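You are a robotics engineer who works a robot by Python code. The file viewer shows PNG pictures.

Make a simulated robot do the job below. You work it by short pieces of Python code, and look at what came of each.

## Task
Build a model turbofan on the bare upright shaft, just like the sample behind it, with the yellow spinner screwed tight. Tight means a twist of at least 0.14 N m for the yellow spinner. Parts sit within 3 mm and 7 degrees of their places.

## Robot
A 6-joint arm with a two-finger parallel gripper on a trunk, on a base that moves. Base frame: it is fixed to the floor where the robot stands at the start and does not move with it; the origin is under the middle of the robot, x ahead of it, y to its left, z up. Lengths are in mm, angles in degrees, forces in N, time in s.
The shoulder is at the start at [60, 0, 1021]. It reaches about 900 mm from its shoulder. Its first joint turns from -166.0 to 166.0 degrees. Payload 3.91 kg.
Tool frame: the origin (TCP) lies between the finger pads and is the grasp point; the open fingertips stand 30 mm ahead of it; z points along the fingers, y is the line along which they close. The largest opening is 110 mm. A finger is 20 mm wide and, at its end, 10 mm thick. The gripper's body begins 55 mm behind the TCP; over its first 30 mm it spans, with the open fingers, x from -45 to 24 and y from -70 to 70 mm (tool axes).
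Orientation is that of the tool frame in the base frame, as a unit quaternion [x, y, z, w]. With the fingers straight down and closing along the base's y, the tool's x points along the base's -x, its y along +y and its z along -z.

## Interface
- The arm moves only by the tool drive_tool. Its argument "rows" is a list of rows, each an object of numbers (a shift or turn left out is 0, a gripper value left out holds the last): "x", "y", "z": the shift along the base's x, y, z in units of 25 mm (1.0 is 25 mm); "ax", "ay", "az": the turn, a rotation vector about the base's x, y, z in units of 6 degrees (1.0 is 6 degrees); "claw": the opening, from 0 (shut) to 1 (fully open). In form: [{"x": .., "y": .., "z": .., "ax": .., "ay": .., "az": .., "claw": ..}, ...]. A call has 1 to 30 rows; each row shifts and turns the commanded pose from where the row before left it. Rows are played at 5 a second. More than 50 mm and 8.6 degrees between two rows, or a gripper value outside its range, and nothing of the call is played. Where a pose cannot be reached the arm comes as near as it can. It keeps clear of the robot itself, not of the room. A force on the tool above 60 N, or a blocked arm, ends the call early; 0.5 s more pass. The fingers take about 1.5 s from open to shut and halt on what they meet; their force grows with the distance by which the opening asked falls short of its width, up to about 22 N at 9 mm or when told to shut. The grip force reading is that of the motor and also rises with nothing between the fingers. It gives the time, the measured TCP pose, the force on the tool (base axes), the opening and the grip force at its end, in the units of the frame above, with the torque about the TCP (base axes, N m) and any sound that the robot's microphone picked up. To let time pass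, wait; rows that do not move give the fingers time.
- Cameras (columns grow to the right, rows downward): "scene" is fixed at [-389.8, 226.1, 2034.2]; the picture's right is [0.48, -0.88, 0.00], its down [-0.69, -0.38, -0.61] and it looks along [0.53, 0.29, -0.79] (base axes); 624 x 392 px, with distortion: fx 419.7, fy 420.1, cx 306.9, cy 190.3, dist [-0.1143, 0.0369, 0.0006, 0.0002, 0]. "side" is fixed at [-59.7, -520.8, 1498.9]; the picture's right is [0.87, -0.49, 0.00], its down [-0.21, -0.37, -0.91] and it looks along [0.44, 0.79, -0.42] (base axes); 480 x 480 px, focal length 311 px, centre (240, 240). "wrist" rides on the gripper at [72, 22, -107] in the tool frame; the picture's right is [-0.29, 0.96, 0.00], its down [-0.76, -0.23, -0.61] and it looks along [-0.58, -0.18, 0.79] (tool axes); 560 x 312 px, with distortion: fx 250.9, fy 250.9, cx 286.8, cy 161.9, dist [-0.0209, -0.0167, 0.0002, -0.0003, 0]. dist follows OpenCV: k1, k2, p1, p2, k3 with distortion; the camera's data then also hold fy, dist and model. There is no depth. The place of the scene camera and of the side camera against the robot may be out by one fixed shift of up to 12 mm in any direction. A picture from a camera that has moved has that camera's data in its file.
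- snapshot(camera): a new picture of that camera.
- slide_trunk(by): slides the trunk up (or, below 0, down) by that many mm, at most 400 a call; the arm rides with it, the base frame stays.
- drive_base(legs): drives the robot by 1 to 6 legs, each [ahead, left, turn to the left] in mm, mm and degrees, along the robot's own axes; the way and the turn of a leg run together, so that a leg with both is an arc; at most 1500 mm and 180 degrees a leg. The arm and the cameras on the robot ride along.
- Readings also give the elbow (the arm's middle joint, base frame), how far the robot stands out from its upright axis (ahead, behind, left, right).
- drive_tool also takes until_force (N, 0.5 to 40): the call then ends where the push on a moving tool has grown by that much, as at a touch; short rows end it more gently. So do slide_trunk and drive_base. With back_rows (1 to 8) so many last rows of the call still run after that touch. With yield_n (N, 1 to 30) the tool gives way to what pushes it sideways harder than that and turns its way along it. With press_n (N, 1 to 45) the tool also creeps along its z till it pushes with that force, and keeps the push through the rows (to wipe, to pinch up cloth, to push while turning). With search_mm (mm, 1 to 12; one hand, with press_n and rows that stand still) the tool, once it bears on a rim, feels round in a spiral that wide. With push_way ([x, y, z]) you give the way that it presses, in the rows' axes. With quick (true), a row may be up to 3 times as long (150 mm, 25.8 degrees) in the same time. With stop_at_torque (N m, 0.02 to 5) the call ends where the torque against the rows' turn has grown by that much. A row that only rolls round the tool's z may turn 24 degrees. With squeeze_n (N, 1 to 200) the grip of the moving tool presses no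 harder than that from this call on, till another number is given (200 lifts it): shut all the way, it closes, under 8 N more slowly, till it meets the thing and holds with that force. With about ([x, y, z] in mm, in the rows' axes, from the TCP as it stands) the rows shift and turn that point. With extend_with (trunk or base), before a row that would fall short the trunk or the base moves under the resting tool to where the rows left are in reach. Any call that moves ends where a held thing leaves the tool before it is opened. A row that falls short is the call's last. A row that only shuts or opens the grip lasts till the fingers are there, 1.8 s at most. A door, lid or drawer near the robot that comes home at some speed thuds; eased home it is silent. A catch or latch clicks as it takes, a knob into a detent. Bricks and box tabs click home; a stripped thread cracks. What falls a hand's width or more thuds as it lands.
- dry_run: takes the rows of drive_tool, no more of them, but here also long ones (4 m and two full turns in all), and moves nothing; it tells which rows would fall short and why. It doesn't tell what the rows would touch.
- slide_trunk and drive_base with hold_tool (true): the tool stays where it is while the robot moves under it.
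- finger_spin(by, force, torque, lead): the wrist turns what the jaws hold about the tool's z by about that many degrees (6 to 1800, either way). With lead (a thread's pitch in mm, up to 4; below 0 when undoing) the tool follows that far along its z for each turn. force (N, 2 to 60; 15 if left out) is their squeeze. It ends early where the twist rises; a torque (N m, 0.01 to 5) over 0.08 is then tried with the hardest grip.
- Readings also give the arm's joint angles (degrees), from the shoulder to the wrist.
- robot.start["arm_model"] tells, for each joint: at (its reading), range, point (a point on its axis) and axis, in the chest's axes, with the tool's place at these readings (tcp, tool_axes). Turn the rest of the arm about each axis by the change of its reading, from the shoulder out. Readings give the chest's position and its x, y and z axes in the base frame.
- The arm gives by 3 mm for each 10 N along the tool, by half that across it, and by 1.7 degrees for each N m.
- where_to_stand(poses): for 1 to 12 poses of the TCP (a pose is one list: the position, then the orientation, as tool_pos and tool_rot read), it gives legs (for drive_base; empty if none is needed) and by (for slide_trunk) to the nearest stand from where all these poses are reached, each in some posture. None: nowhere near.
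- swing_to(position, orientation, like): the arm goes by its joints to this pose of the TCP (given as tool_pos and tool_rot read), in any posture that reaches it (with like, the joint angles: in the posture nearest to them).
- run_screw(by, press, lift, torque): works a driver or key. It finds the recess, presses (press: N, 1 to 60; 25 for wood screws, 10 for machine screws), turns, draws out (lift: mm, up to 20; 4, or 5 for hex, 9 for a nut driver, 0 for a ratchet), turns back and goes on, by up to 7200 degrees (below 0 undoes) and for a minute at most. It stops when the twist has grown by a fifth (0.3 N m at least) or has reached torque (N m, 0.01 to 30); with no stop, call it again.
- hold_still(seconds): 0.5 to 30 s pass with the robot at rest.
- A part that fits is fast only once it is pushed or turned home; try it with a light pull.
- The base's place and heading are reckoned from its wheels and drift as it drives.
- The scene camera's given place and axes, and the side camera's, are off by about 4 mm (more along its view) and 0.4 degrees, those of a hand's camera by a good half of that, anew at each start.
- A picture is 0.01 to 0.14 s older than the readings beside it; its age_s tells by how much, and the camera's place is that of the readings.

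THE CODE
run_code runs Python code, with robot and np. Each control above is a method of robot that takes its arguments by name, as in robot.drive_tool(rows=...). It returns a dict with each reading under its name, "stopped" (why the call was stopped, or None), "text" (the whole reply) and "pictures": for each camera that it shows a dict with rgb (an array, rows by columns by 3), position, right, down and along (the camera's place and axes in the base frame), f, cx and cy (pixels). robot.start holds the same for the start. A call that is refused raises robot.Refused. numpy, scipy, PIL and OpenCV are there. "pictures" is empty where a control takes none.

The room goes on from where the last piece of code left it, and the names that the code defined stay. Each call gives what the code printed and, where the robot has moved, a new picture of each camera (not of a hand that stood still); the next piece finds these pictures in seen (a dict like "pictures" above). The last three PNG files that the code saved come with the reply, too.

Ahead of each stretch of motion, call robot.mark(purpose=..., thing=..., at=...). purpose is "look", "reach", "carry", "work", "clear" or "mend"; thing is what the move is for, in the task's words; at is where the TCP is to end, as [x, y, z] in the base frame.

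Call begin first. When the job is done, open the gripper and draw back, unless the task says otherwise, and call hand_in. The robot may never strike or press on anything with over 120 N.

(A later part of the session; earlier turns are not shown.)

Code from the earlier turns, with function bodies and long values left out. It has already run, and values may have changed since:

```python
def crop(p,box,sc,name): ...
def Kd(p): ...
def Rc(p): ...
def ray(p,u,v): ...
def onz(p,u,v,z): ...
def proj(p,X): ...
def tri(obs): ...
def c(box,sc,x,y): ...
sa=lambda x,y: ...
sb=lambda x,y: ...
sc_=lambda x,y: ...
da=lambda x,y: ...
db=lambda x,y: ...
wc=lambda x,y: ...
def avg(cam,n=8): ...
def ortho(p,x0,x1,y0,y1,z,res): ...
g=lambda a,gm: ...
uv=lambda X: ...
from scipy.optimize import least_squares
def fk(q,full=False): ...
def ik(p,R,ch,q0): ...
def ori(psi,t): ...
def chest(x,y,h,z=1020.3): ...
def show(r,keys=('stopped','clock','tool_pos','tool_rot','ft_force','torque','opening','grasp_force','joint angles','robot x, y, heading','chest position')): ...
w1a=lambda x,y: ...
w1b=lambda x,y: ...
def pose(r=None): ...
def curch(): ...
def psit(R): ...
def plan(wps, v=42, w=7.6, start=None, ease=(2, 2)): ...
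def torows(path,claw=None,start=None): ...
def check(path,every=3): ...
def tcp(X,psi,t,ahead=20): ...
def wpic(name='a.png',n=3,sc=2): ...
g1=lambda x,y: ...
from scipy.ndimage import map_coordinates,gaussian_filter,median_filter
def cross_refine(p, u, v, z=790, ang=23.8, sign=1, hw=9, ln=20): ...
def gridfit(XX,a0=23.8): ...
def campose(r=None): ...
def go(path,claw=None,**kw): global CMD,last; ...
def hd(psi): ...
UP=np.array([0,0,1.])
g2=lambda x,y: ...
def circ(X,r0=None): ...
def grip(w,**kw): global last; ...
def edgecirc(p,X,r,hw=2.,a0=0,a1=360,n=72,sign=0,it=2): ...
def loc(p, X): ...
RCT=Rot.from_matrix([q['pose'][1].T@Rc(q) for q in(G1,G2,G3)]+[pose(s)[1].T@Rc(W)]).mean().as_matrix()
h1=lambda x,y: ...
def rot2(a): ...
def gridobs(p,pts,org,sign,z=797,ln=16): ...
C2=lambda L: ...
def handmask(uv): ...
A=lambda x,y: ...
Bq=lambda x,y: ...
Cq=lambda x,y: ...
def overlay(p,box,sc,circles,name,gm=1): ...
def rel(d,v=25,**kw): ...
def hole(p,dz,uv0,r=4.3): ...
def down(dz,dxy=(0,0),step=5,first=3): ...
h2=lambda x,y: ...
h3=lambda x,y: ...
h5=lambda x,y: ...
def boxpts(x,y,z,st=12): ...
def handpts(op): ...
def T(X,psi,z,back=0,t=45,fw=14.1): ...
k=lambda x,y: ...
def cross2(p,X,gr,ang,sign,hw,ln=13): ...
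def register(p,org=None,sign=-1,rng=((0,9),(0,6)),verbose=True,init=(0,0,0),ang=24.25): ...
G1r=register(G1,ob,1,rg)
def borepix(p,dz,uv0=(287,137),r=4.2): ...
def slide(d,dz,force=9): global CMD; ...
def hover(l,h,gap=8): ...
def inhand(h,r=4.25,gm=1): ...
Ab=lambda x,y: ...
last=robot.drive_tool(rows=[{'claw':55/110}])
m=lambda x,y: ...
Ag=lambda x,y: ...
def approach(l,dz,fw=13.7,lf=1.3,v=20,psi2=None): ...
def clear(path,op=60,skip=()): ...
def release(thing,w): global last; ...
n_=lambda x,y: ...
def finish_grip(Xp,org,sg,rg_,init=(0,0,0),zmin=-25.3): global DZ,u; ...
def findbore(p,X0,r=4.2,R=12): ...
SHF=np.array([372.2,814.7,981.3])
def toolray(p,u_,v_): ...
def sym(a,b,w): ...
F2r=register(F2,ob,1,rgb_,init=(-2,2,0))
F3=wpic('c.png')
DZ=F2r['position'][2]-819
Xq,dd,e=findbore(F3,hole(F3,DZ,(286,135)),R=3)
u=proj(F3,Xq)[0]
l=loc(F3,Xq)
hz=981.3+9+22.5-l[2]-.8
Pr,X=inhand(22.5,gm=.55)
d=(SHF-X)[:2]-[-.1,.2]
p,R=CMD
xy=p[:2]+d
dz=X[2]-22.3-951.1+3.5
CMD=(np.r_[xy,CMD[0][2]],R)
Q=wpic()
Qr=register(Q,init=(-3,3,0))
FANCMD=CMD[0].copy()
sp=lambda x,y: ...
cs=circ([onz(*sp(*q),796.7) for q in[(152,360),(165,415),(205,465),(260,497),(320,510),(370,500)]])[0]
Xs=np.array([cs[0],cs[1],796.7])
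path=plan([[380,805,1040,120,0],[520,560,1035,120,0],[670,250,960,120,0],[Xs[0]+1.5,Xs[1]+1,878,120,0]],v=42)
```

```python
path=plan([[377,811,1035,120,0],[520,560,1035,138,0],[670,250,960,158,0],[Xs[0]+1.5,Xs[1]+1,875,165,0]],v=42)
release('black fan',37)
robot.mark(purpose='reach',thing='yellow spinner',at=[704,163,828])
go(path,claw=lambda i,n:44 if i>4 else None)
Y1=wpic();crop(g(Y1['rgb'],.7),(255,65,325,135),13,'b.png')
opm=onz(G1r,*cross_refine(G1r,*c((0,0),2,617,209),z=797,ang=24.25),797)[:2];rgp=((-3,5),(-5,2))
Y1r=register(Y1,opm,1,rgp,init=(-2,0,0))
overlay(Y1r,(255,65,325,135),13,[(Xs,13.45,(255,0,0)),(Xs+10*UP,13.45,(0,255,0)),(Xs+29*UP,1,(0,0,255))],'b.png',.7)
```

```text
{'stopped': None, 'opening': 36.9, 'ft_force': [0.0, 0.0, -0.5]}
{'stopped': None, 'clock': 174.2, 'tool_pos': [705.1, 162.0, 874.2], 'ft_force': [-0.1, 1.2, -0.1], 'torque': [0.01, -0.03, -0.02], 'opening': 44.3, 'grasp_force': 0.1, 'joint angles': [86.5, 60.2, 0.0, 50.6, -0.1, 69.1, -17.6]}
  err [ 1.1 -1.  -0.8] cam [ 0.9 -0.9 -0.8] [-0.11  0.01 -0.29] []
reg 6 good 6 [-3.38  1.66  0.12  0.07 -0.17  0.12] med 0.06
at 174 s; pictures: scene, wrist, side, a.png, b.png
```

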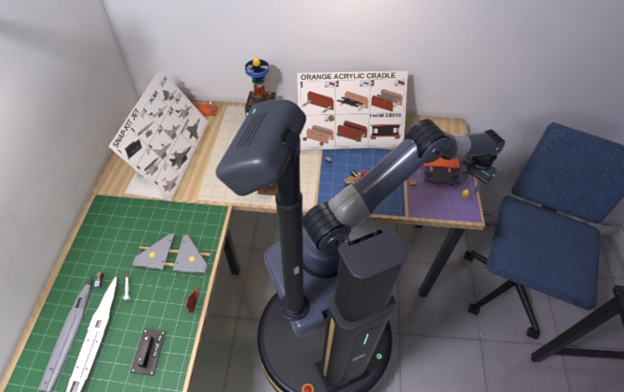

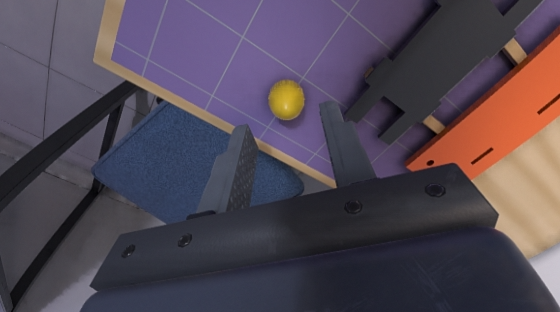

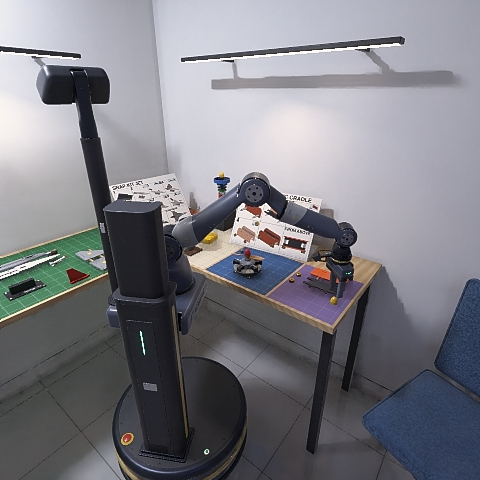

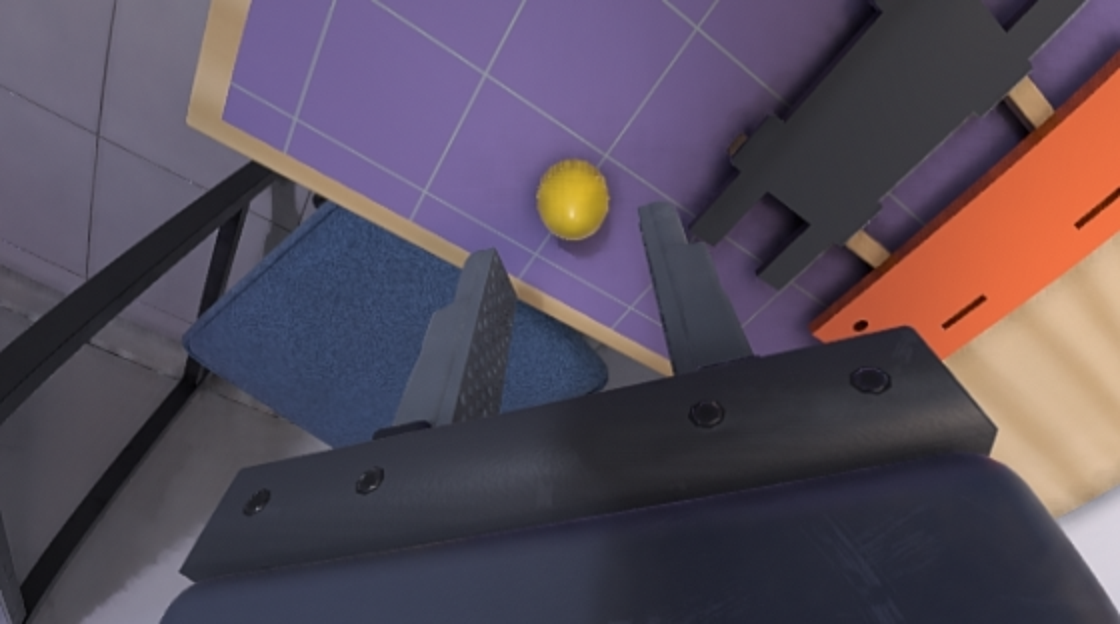

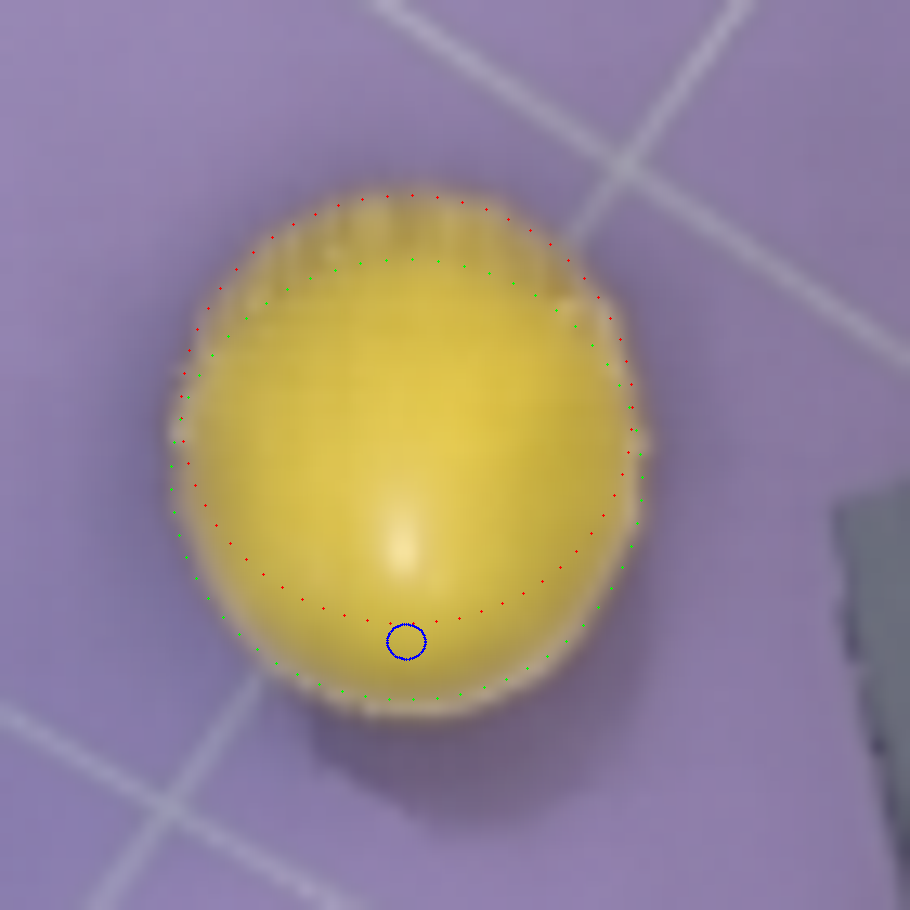

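```python
def spinfit(p,X,psi,r0=13.6):
    # near arc of the foot, by yellowness
    im=p['rgb'].astype(np.float32);yl=(im[...,0]+im[...,1])/2-im[...,2];E=[]
    for a in np.radians(np.linspace(psi-17-62,psi-17+62,40)):
        ss=np.arange(r0-2.5,r0+2.5,.05);Pn=X+ss[:,None]*np.array([np.cos(a),np.sin(a),0]);q=proj(p,Pn)
        pr=map_coordinates(yl,[q[:,1],q[:,0]],order=3);E.append(Pn[gaussian_filter(pr,6,order=1).argmin()])
    return circ(E),least_squares(lambda x:np.linalg.norm(np.array(E)[:,:2]-x,axis=1)-r0,X[:2],loss='soft_l1',f_scale=.2).x
a,b=spinfit(Y1r,Xs,165);print(a,b)
Xs=np.r_[(b+Xs[:2])/2,796.7];l=loc(Y1r,Xs);print(l)
p,R=CMD;d=(l[0]+2.45)*hd(165)+(l[1]-1.15)*hd(255);dz=-l[2]-33
path=plan([[*(p+d-20*UP),165,0],[*(p+d-dz*UP),165,0]],v=20)
go(path)
Y2=wpic();Y2r=register(Y2,opm,1,rgp,init=(-4,1,0));l=loc(Y2r,Xs);print(l,spinfit(Y2r,Xs,165))
overlay(Y2r,(250,85,325,160),12,[(Xs,13.6,(255,0,0)),(Xs+10*UP,13.6,(0,255,0))],'b.png',.7)
```

```text
(array([702.14, 162.42,  12.95]), np.float64(0.09)) [702.79075627 162.03293594]
[ -2.75   1.28 -77.98]
{'stopped': None, 'clock': 175.5, 'tool_pos': [703.8, 161.6, 829.6], 'ft_force': [1.0, -0.5, -0.7], 'torque': [0.04, 0.05, 0.02], 'opening': 44.3, 'grasp_force': 0.1, 'joint angles': [86.5, 64.0, 0.0, 51.4, -0.1, 64.4, -17.6]}
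  err [-0.5 -1.2 -0.4] cam [-0.2 -1.3 -0.1] [-0.11  0.01 -0.29] []
reg 4 good 4 [ 0.28  0.97 -0.43  0.07 -0.14  0.08] med 0.03
[ -2.31   1.07 -32.95] ((array([702.2 , 162.34,  13.08]), np.float64(0.12)), array([702.72454067, 162.06120656]))
at 176 s; pictures: scene, wrist, side, a.png, b.png
```

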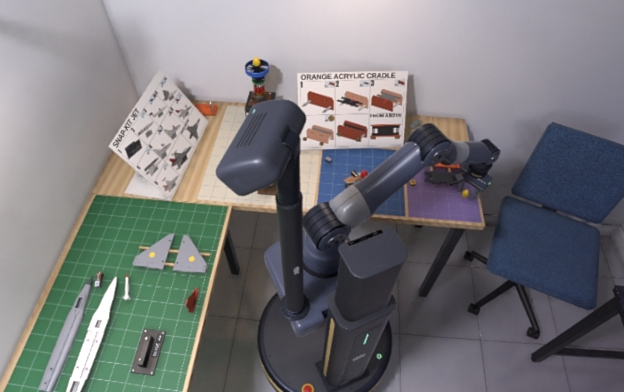

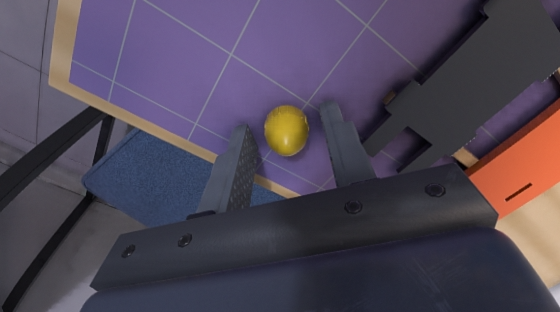

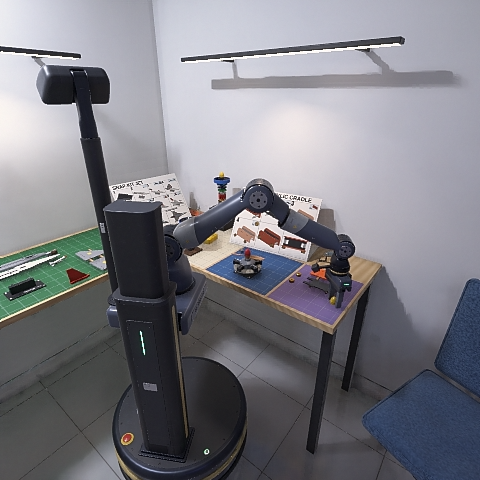

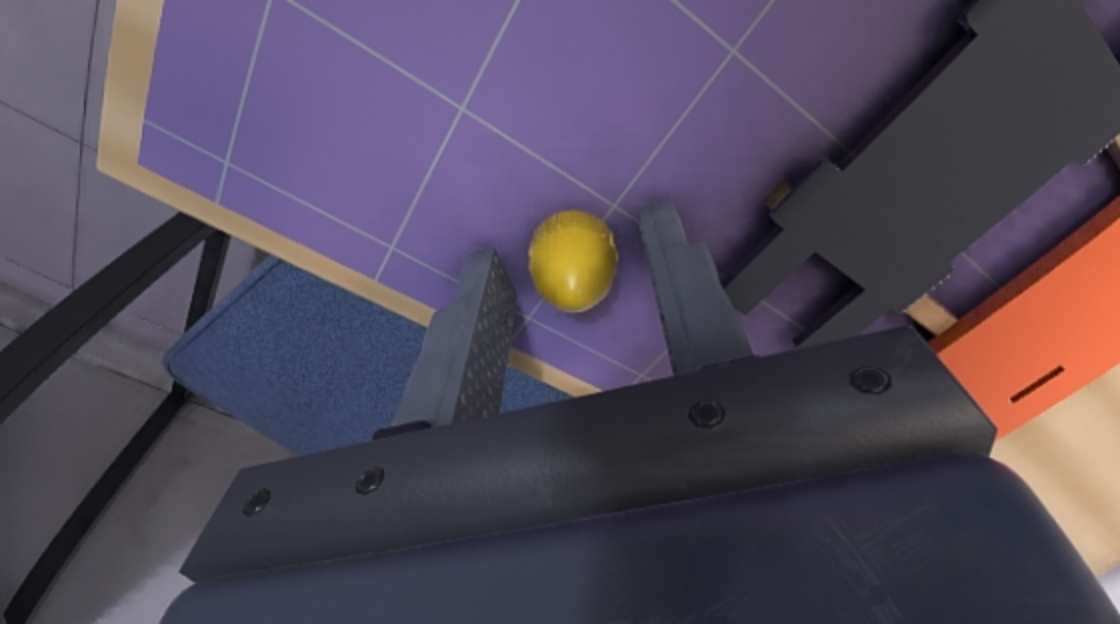

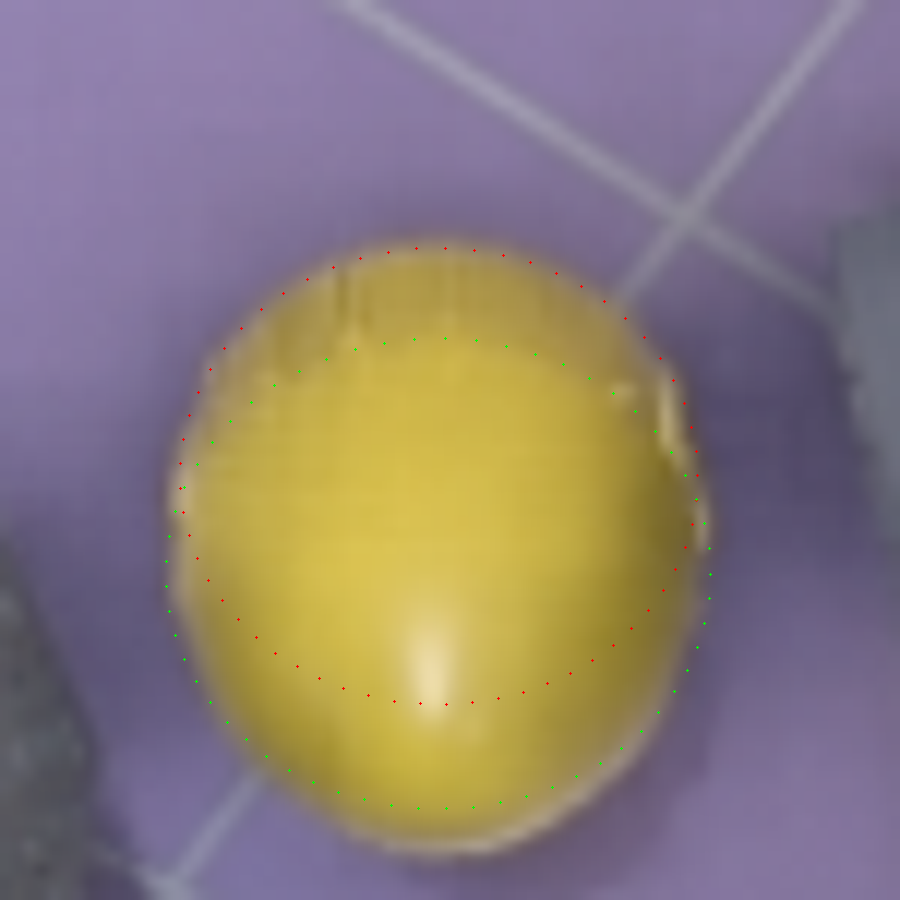

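```python
grip(0);Y3=wpic('c.png');DZ=Y2r['position'][2]-796.7;u=proj(Y2r,Xs)[0]
X=hole(Y3,DZ,u);a,b=spinfit(Y3,X,165,13.5);X=np.r_[b,X[2]];u=proj(Y3,X)[0];print(loc(Y3,X),u)
assert 23<last['opening']<29
p=CMD[0]
path=plan([[p[0]-5,p[1]+10,890,166,0],[630,330,1000,183,0],[470,660,1040,222,0],[375.3,815,1023,240,0]],v=42);check(path,3)
assert clear(path,27,('spinner',))>8
robot.mark(purpose='carry',thing='yellow spinner',at=[375,815,1012])
go(path)
Z1=wpic();Z1r=register(Z1,rng=((0,9),(0,8)),init=(-3,-2,0));X=hole(Z1r,DZ,u);a,b=spinfit(Z1r,X,240,13.5);print(X,b,SHF-X)
print('ring',edgecirc(Z1r,[372.2,814.7,962.9],45.4,hw=1.2,a0=130,a1=170),edgecirc(Z1r,[372.2,814.7,962.9],42.8,hw=1.2,a0=130,a1=320))
overlay(Z1r,(215,25,365,175),6,[([372.2,814.7,962.9],45.4,(255,255,0)),(X,13.5,(255,0,0)),([372.2,814.7,972.3],12.7,(0,255,0))],'b.png',.6)
```

```text
{'stopped': None, 'clock': 176.3, 'tool_pos': [704.8, 162.6, 829.9], 'ft_force': [-0.1, 0.0, -0.2], 'torque': [0.0, 0.0, -0.03], 'opening': 25.4, 'grasp_force': 22.2}
[ -2.1    1.44 -32.7 ] [285.54244102 125.39137046]
0 [704. 164. 844.] [165.   0.] [ 87.  62.  52.  -0.  65. -18.] 
3 [683. 208. 938.] [170.   0.] [ 84.  49.  60.  -0.  71. -20.] 
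6 [640. 309. 994.] [181.   0.] [ 76.  33.  77.  -0.  70. -23.] 
9 [ 589.  419. 1018.] [193.   0.] [ 64.  20.  91.  -0.  69. -24.] 
12 [ 537.  530. 1033.] [206.   0.] [ 47.  11. 100.  -0.  69. -20.] 
15 [ 481.  640. 1040.] [220.   0.] [ 26.   7. 103.  -0.  70. -12.] 
18 [ 419.  746. 1034.] [232.   0.] [  5.  10. 100.  -0.  70.  -3.] 
21 [ 375.  815. 1023.] [240.   0.] [-8. 16. 96. -0. 68.  1.] 
rows 22 max joint step 7.3
clearance {'shaft': (13, 21), 'cradle': (11, 1), 'orange': (56, 0), 'stack': (30, 21)}
{'stopped': None, 'clock': 181.7, 'tool_pos': [377.2, 814.6, 1023.5], 'ft_force': [-0.2, 0.0, 0.3], 'torque': [0.01, 0.01, 0.02], 'opening': 25.4, 'grasp_force': 21.8, 'joint angles': [-6.9, 15.5, 0.0, 95.8, 0.3, 68.6, 0.7]}
  err [ 1.9 -0.4  0.5] cam [1.3 0.4 0.6] [ 0.14  0.21 -0.25] []
reg 21 good 21 [-2.75 -0.85 -0.06  0.24  0.02  0.03] med 0.07
[373.06279341 814.75325771 990.87715255] [372.89423798 814.53889765] [-0.86279341 -0.05325771 -9.57715255]
ring (array([370.71, 814.92, 962.9 ]), np.float64(89.84), np.float64(0.08)) (array([371.59, 815.01, 962.9 ]), np.float64(85.34), np.float64(0.22))
at 182 s; pictures: scene, wrist, side, c.png, a.png, b.png
```

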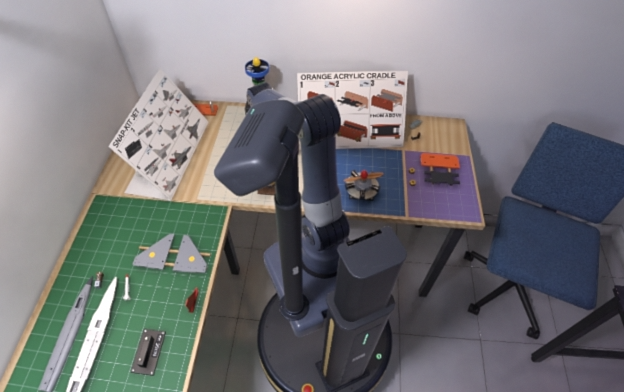

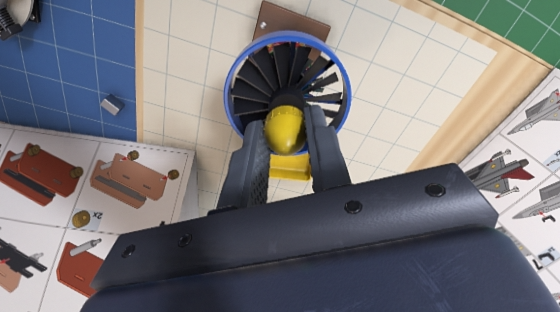

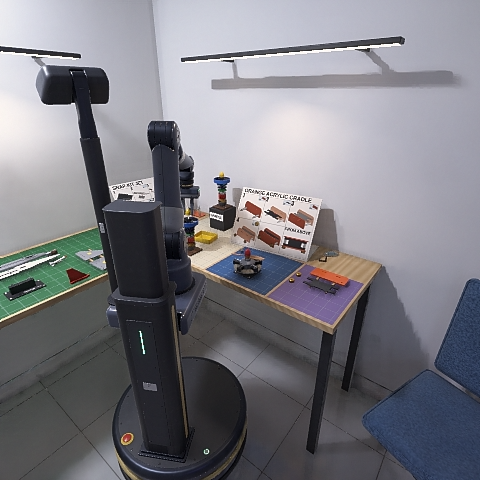

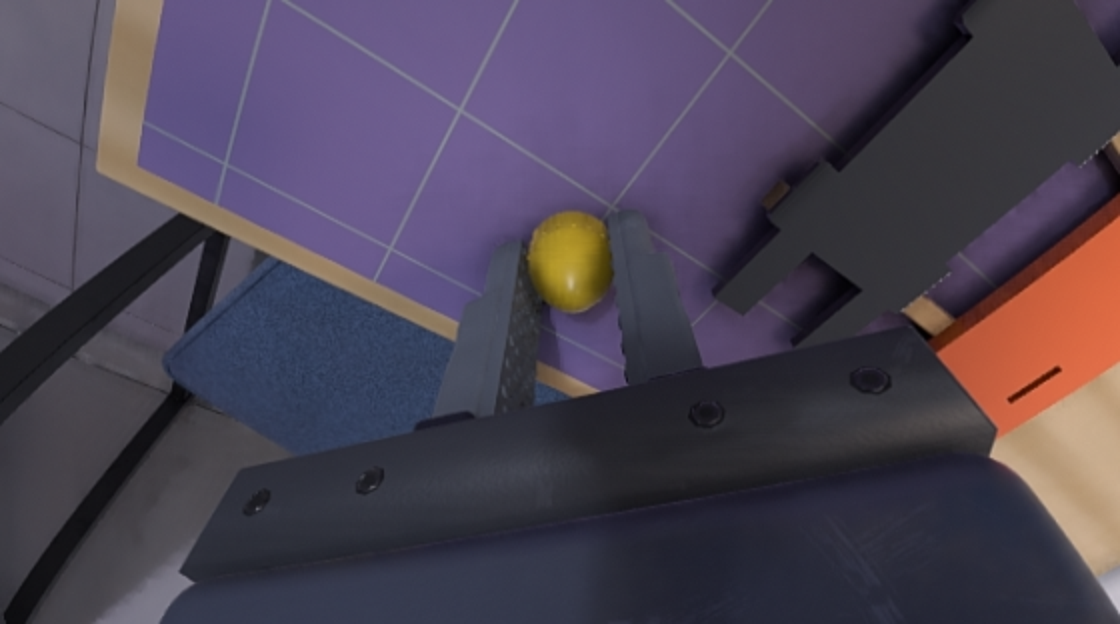

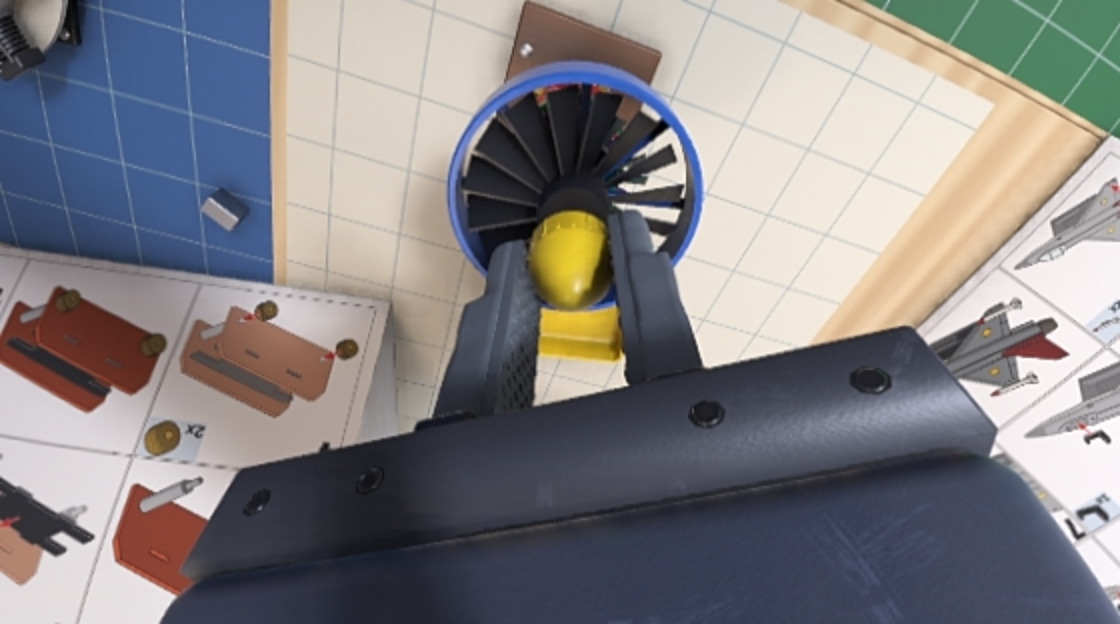

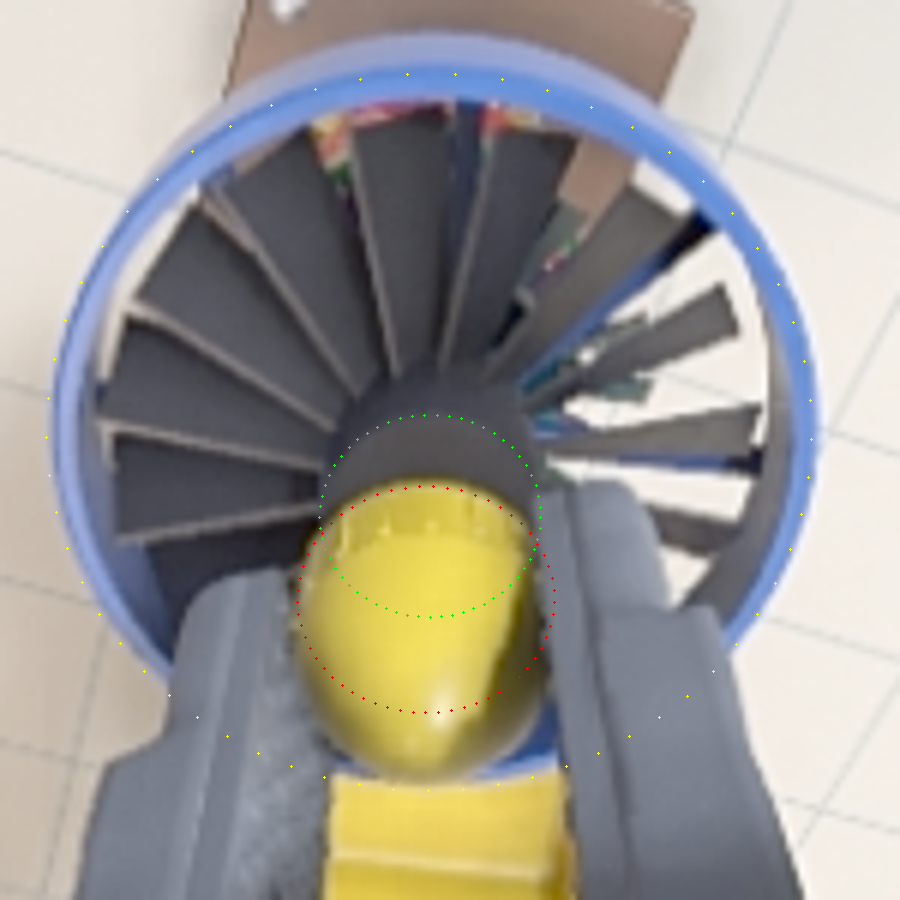

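```python
p,R=CMD;xy=p[:2]+[-.85,0]
path=[(np.r_[xy,p[2]-z],R) for z in[3,6,8,10,12,14,16,18]]
r=go(path,until_force=3);CMD=(np.r_[xy,CMD[0][2]],R)
def spinlook(init=(-3,-2,0)):
    Z=wpic();Zr=register(Z,rng=((0,9),(0,8)),init=init);X=hole(Zr,DZ,u);ps=psit(pose()[1])[0];a,b=spinfit(Zr,X,ps,13.5);print('psi',round(ps),'foot by hand',X.round(2),'fit',b.round(2))
    overlay(Zr,(240,80,340,180),9,[(X,13.5,(255,0,0)),([372.2,814.7,972.3],12.7,(0,255,0))],'b.png',.6);return Zr
Z2r=spinlook();print(last['text'])
```

```text
{'stopped': "stopped in row 5: the force on the tool changed by as much as was asked; the commanded pose now lies on the row's line, as far along as the tool got", 'clock': 183.2, 'tool_pos': [375.7, 814.8, 1016.0], 'ft_force': [-0.4, 1.6, 1.6], 'torque': [0.01, 0.01, 0.02], 'opening': 25.4, 'grasp_force': 21.9, 'joint angles': [-6.9, 15.9, 0.0, 96.8, 0.3, 67.2, 0.7]}
  err [ 1.2 -0.2 11. ] cam [ 1.5  0.2 11.7] [ 0.14  0.21 -0.25] ["stopped in row 5: the force on the tool changed by as much as was asked; the commanded pose now lies on the row's line, as far along as the tool got"]
reg 23 good 23 [-2.77 -1.36 -0.94  0.45  0.    0.11] med 0.06
psi 240 foot by hand [372.43 814.22 983.09] fit [372.24 813.99]
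clock: 183.2
tool_pos: [375.7, 814.8, 1016.0]
tool_rot: [-0.498, 0.867, 0.002, -0.001]
ft_force: [-0.4, 1.6, 1.6]
torque: [0.01, 0.01, 0.02]
opening: 25.4
grasp_force: 21.9
joint angles: [-6.9, 15.9, 0.0, 96.8, 0.3, 67.2, 0.7]
elbow: [232.6, 549.5, 1379.2]
joints allow a turn about the tool's z of: [170.0, -170.0]
trunk travel left (down, up): [-461.0, 129.0]
robot x, y, heading: [161.8, 443.0, 53.8]
stands out: [474.0, 296.0, 296.0, 296.0]
chest position: [159.9, 443.3, 1020.6]
chest axes: [[0.5921, 0.8058, -0.0004], [-0.8058, 0.5921, -0.0006], [-0.0002, 0.0007, 1.0]]
stopped in row 5: the force on the tool changed by as much as was asked; the commanded pose now lies on the row's line, as far along as the tool got
at 183 s; pictures: scene, wrist, side, a.png, b.png
```

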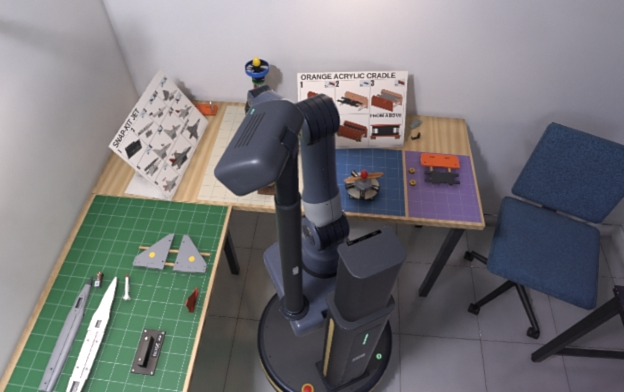

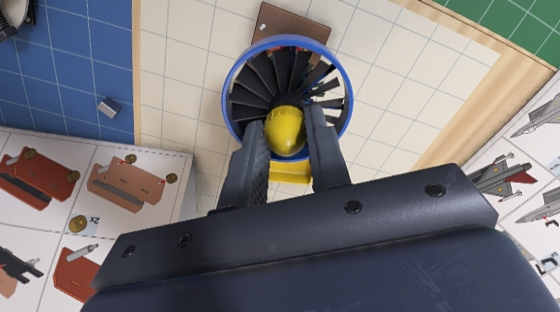

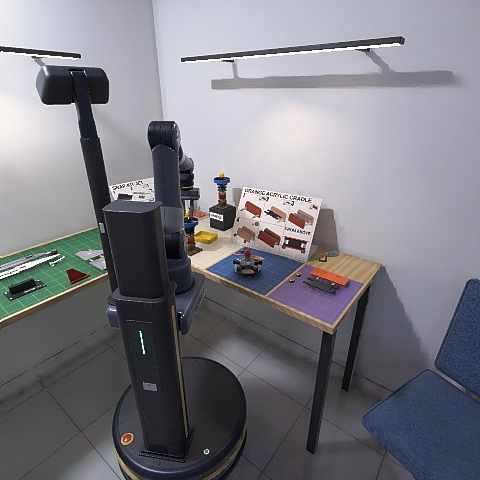

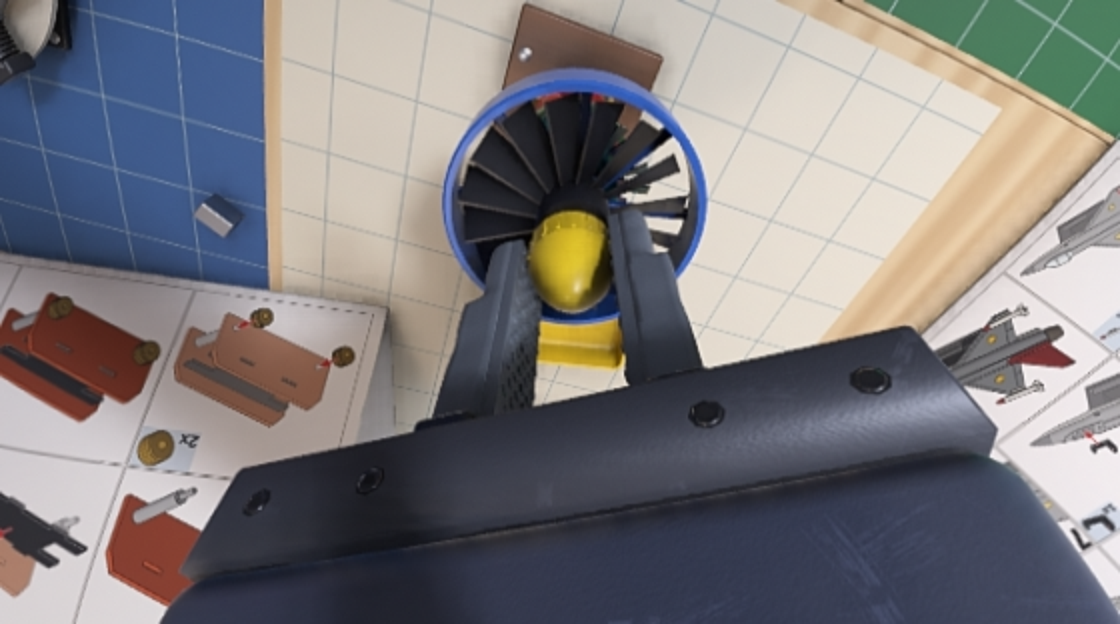

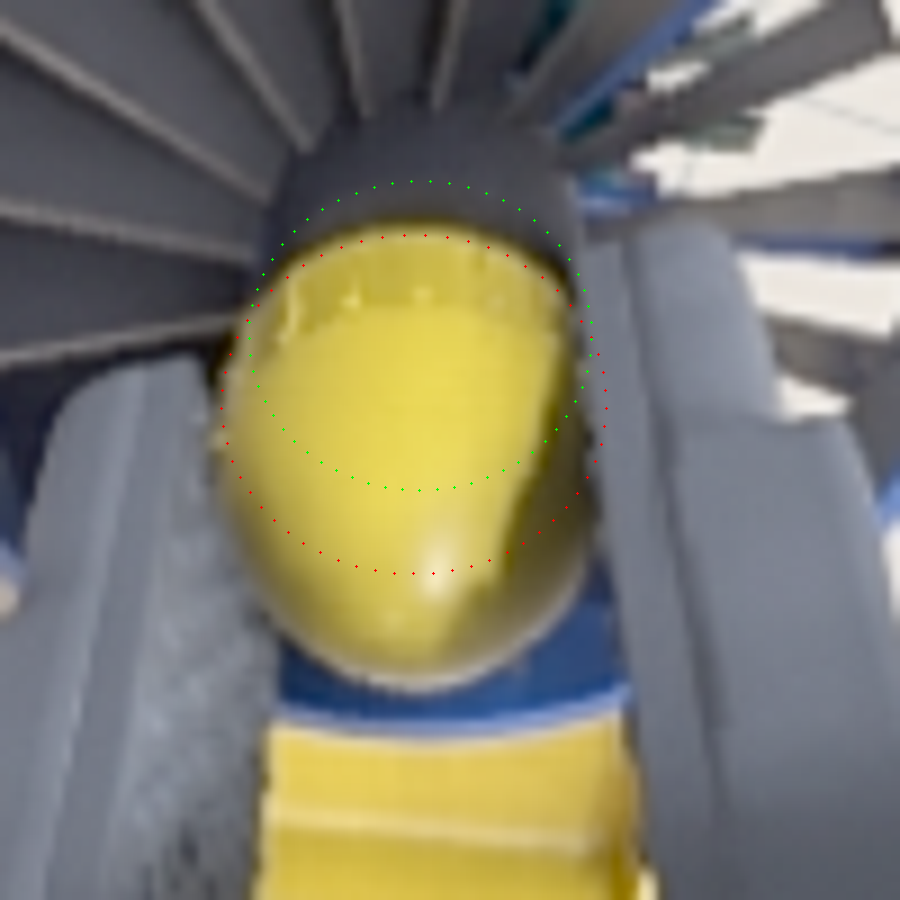

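```python
robot.mark(purpose='work',thing='yellow spinner',at=[375,815,1005])
last=robot.drive_tool(rows=[{'y':.3/25,'az':-1.}]+[{'az':-20/6}]*8,press_n=4,stop_at_torque=.12)
print(last['text'])
Z3r=spinlook((1,2,0))
```

```text
clock: 185.5
tool_pos: [374.9, 813.0, 1010.5]
tool_rot: [0.8, 0.6, -0.001, 0.003]
ft_force: [0.5, -2.9, 1.5]
torque: [0.06, 0.03, 0.0]
opening: 25.4
grasp_force: 22.4
joint angles: [-7.3, 16.3, 0.0, 97.3, -0.2, 66.6, 167.4]
elbow: [233.9, 553.9, 1376.8]
joints allow a turn about the tool's z of: [0.0, -340.0]
trunk travel left (down, up): [-461.0, 129.0]
robot x, y, heading: [161.8, 442.9, 53.8]
stands out: [527.0, 296.0, 296.0, 296.0]
chest position: [160.0, 443.0, 1020.6]
chest axes: [[0.5921, 0.8058, -0.0002], [-0.8058, 0.5921, -0.0004], [-0.0002, 0.0004, 1.0]]
reg 12 good 12 [-1.56  0.31  0.35 -0.29  0.1   0.16] med 0.05
psi 74 foot by hand [372.12 813.61 977.38] fit [372.36 813.99]
at 185 s; pictures: scene, wrist, side, a.png, b.png
```

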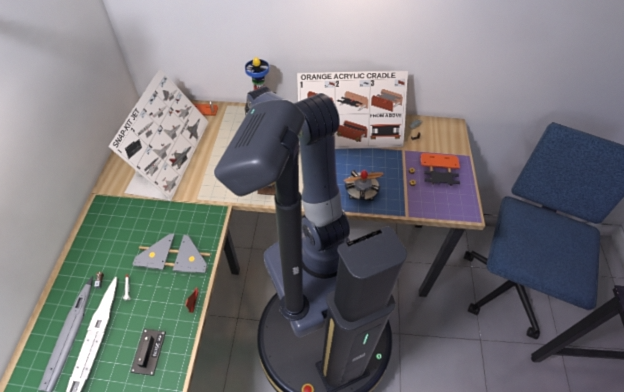

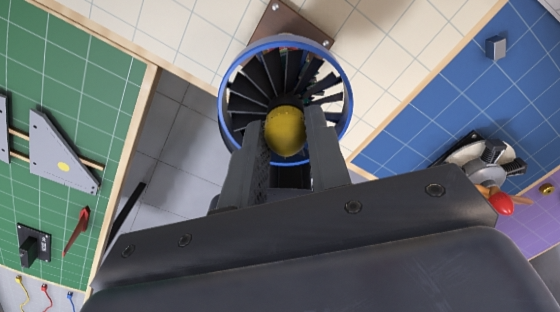

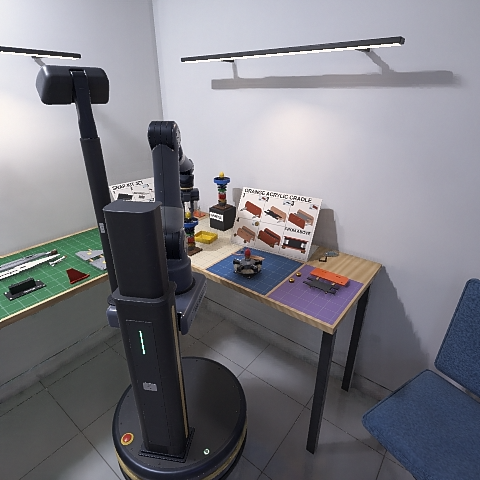

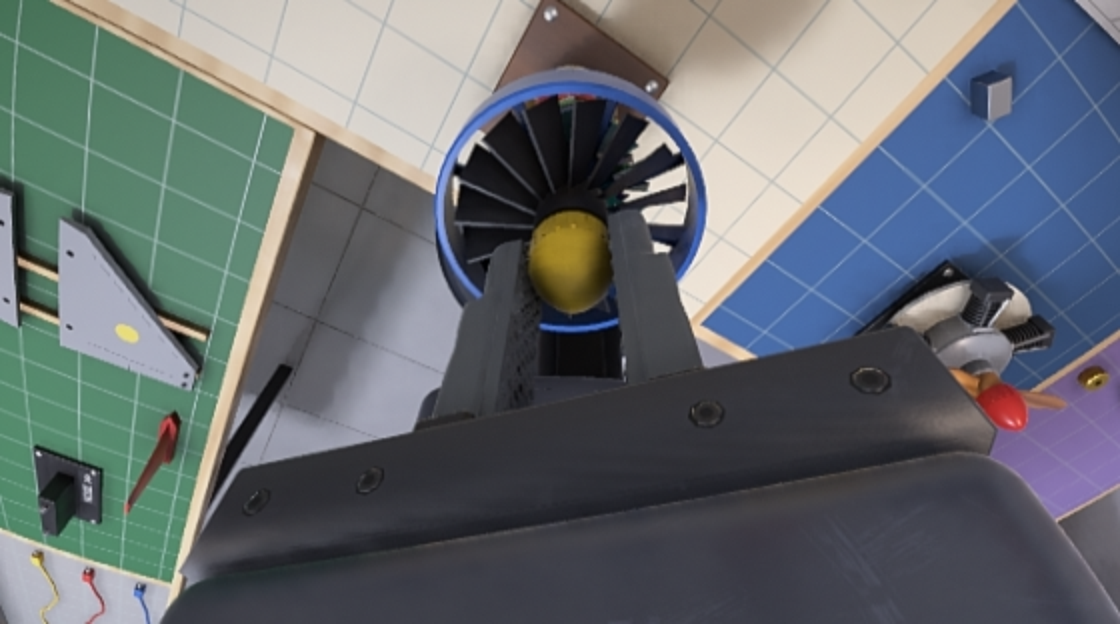

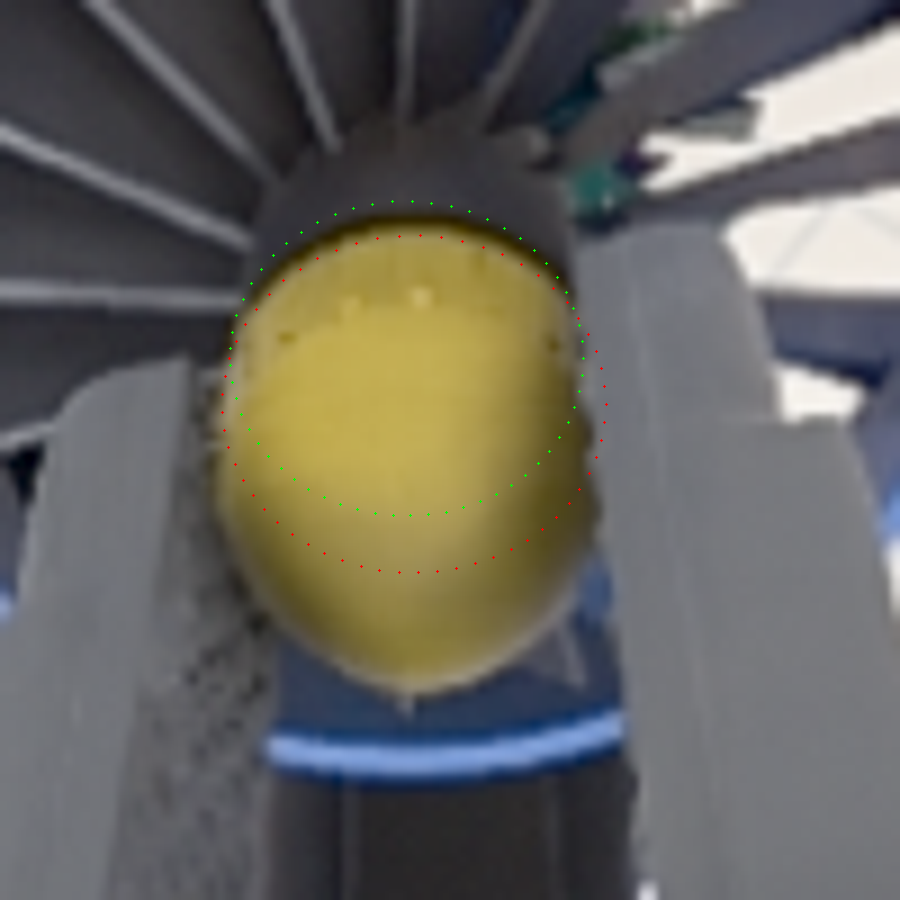

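```python
try:
    last=robot.finger_spin(by=540,force=15,torque=0.2,lead=1.0)
    print(last['text'])
    Z4r=spinlook((0,0,0))
except robot.Refused as e: print('refused',e)
```

```text
clock: 213.3
tool_pos: [375.8, 814.0, 1009.3]
tool_rot: [-0.598, 0.802, -0.004, -0.001]
ft_force: [0.3, -0.3, 0.0]
mean force: [-0.38, -0.23, 0.17]
torque: [0.01, -0.01, 0.0]
opening: 40.6
grasp_force: 0.2
joint angles: [-7.4, 16.6, 0.0, 97.2, -0.3, 66.5, -12.3]
elbow: [234.5, 557.3, 1378.0]
trunk travel left (down, up): [-461.0, 129.0]
robot x, y, heading: [161.8, 443.0, 53.8]
stands out: [475.0, 296.0, 296.0, 296.0]
chest position: [159.9, 443.3, 1020.6]
chest axes: [[0.5922, 0.8058, -0.0004], [-0.8058, 0.5922, -0.0006], [-0.0002, 0.0007, 1.0]]
fingers rolled: 540.0
strokes: 5
reg 20 good 20 [-5.51 -3.87  0.85  0.28  0.12 -0.01] med 0.04
psi 253 foot by hand [372.04 813.72 976.88] fit [372.09 814.68]
at 213 s; pictures: scene, wrist, side, a.png, b.png
```

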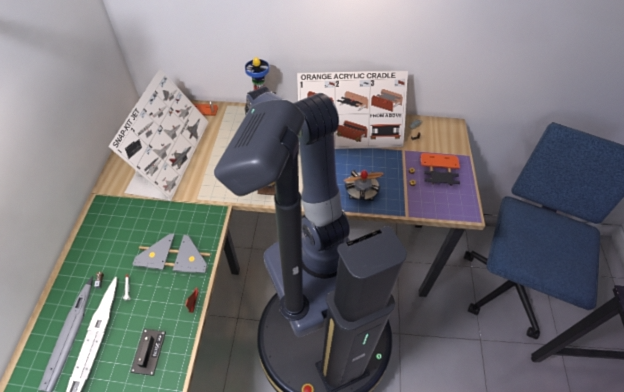

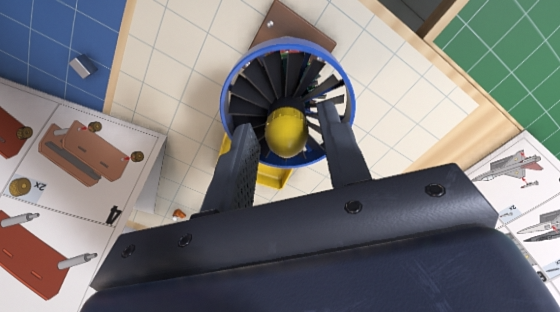

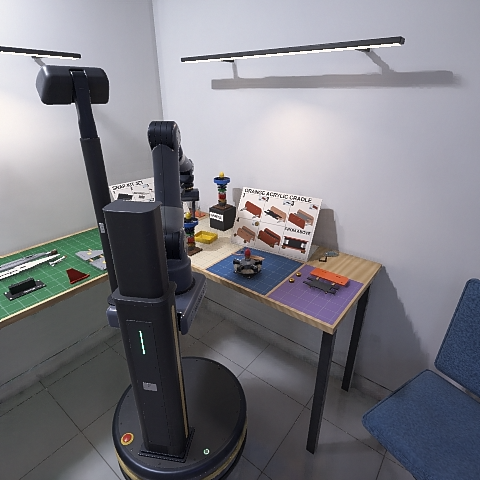

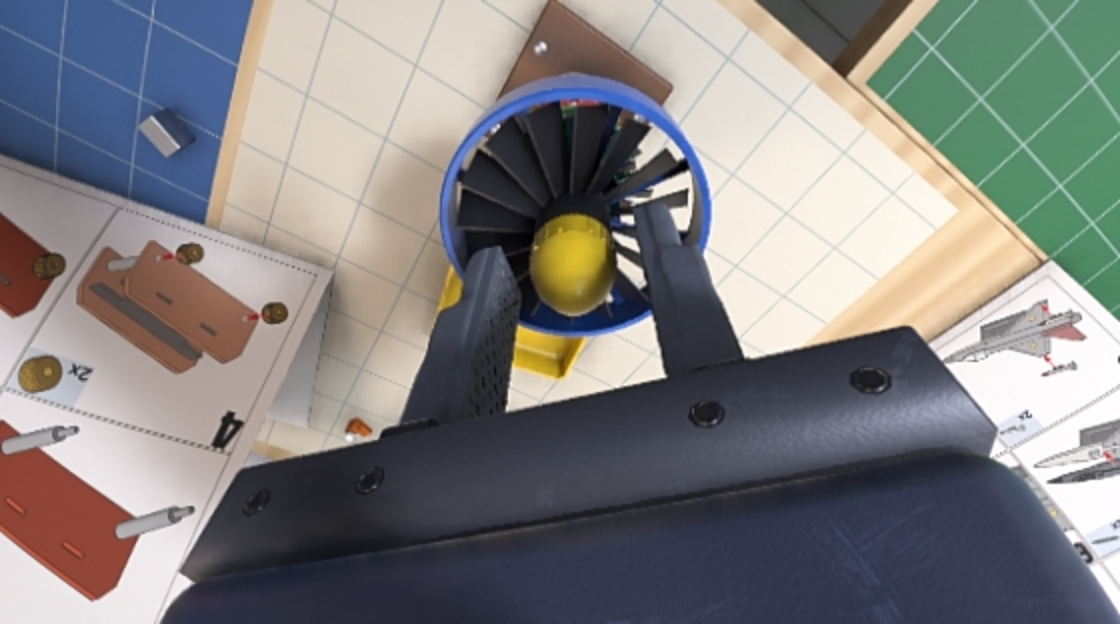

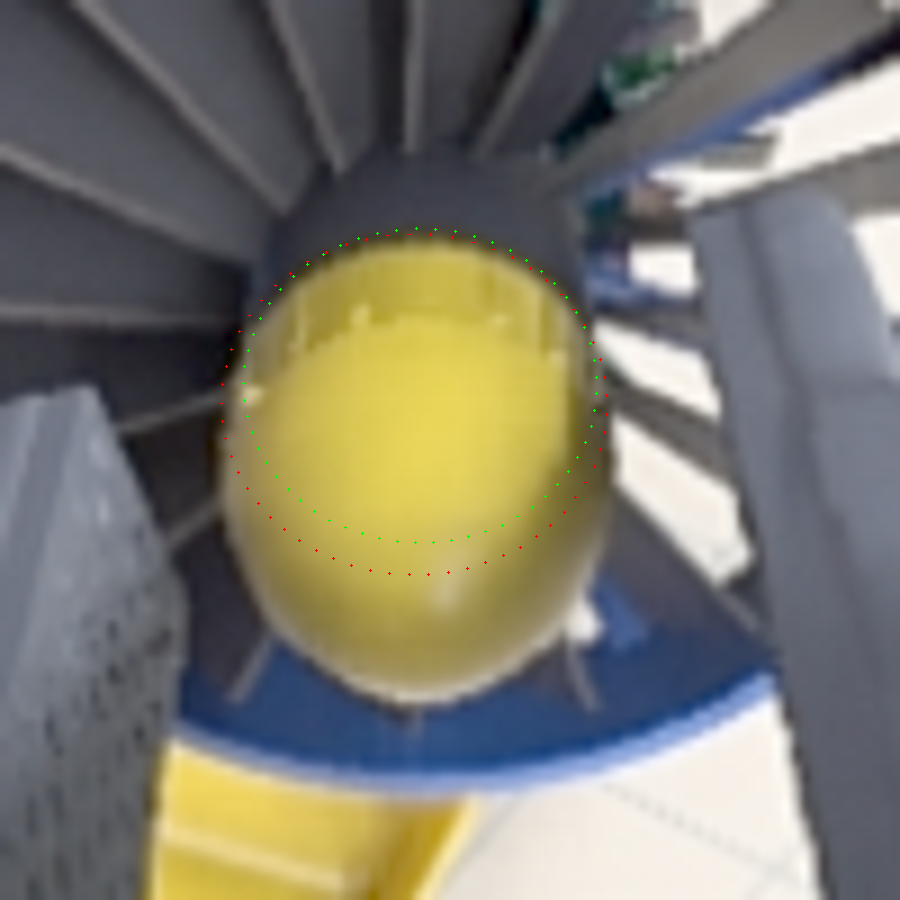

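```python
def silh(p):
    im=p['rgb'].astype(float);yl=((im[...,0]+im[...,1])/2-im[...,2]);c0=np.array([286,131.]);E=[]
    for a in np.radians(np.arange(0,360,5)):
        ss=np.arange(17,30,.05);q=c0+ss[:,None]*[np.cos(a),np.sin(a)];pr=map_coordinates(yl,[q[:,1],q[:,0]],order=3);E.append(q[gaussian_filter(pr,10,order=1).argmin()])
    return np.array(E)
def bluering(p,z=962.9):
    im=p['rgb'].astype(float);bl=im[...,2]-im[...,0];E=[];ps=psit(Rc(p)@RCT.T)[0]
    for a in np.radians(ps-17+np.r_[np.arange(-105,-72,3),np.arange(75,108,3),np.arange(165,196,3)]):
        ss=np.arange(43.5,48,.05);Pn=np.array([372.2,814.7,z])+ss[:,None]*np.array([np.cos(a),np.sin(a),0]);q=proj(p,Pn)
        pr=map_coordinates(bl,[q[:,1],q[:,0]],order=3);E.append(Pn[gaussian_filter(pr,6,order=1).argmin()])
    return circ(E)
for n,p in(('Z1',Z1r),('Z2',Z2r),('Z3',Z3r),('Z4',Z4r)):
    E=silh(p);print(n,p['position'].round(2),'ring',bluering(p),'top',E[52:57,1].mean().round(2),'bot',E[16:21,1].mean().round(2),'axis@977',proj(p,[372.2,814.6,977])[0].round(2),'axis@978',proj(p,[372.2,814.6,978])[0].round(2))
print(u)
D6=avg('side',8);crop(g(D6['rgb'],.7),(170,168,240,262),10,'a.png')
```

```text
Z1 [ 315.95  761.15 1130.64] ring (array([371.35, 814.77,  45.46]), np.float64(0.14)) top 105.24 bot 151.67 axis@977 [286.17 114.28] axis@978 [286.18 114.96]
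Z2 [ 315.33  760.44 1122.86] ring (array([371.22, 814.54,  45.43]), np.float64(0.06)) top 105.25 bot 155.51 axis@977 [286.17 120.89] axis@978 [286.18 121.63]
Z3 [ 415.64  880.11 1117.15] ring (array([372.21, 814.91,  45.54]), np.float64(0.1)) top 105.0 bot 155.83 axis@977 [284.78 123.88] axis@978 [284.78 124.67]
Z4 [ 328.49  749.43 1116.65] ring (array([371.29, 814.4 ,  45.48]), np.float64(0.34)) top 106.84 bot 157.31 axis@977 [286.09 126.63] axis@978 [286.09 127.42]
[285.54244102 125.39137046]
at 213 s; pictures: a.png
```

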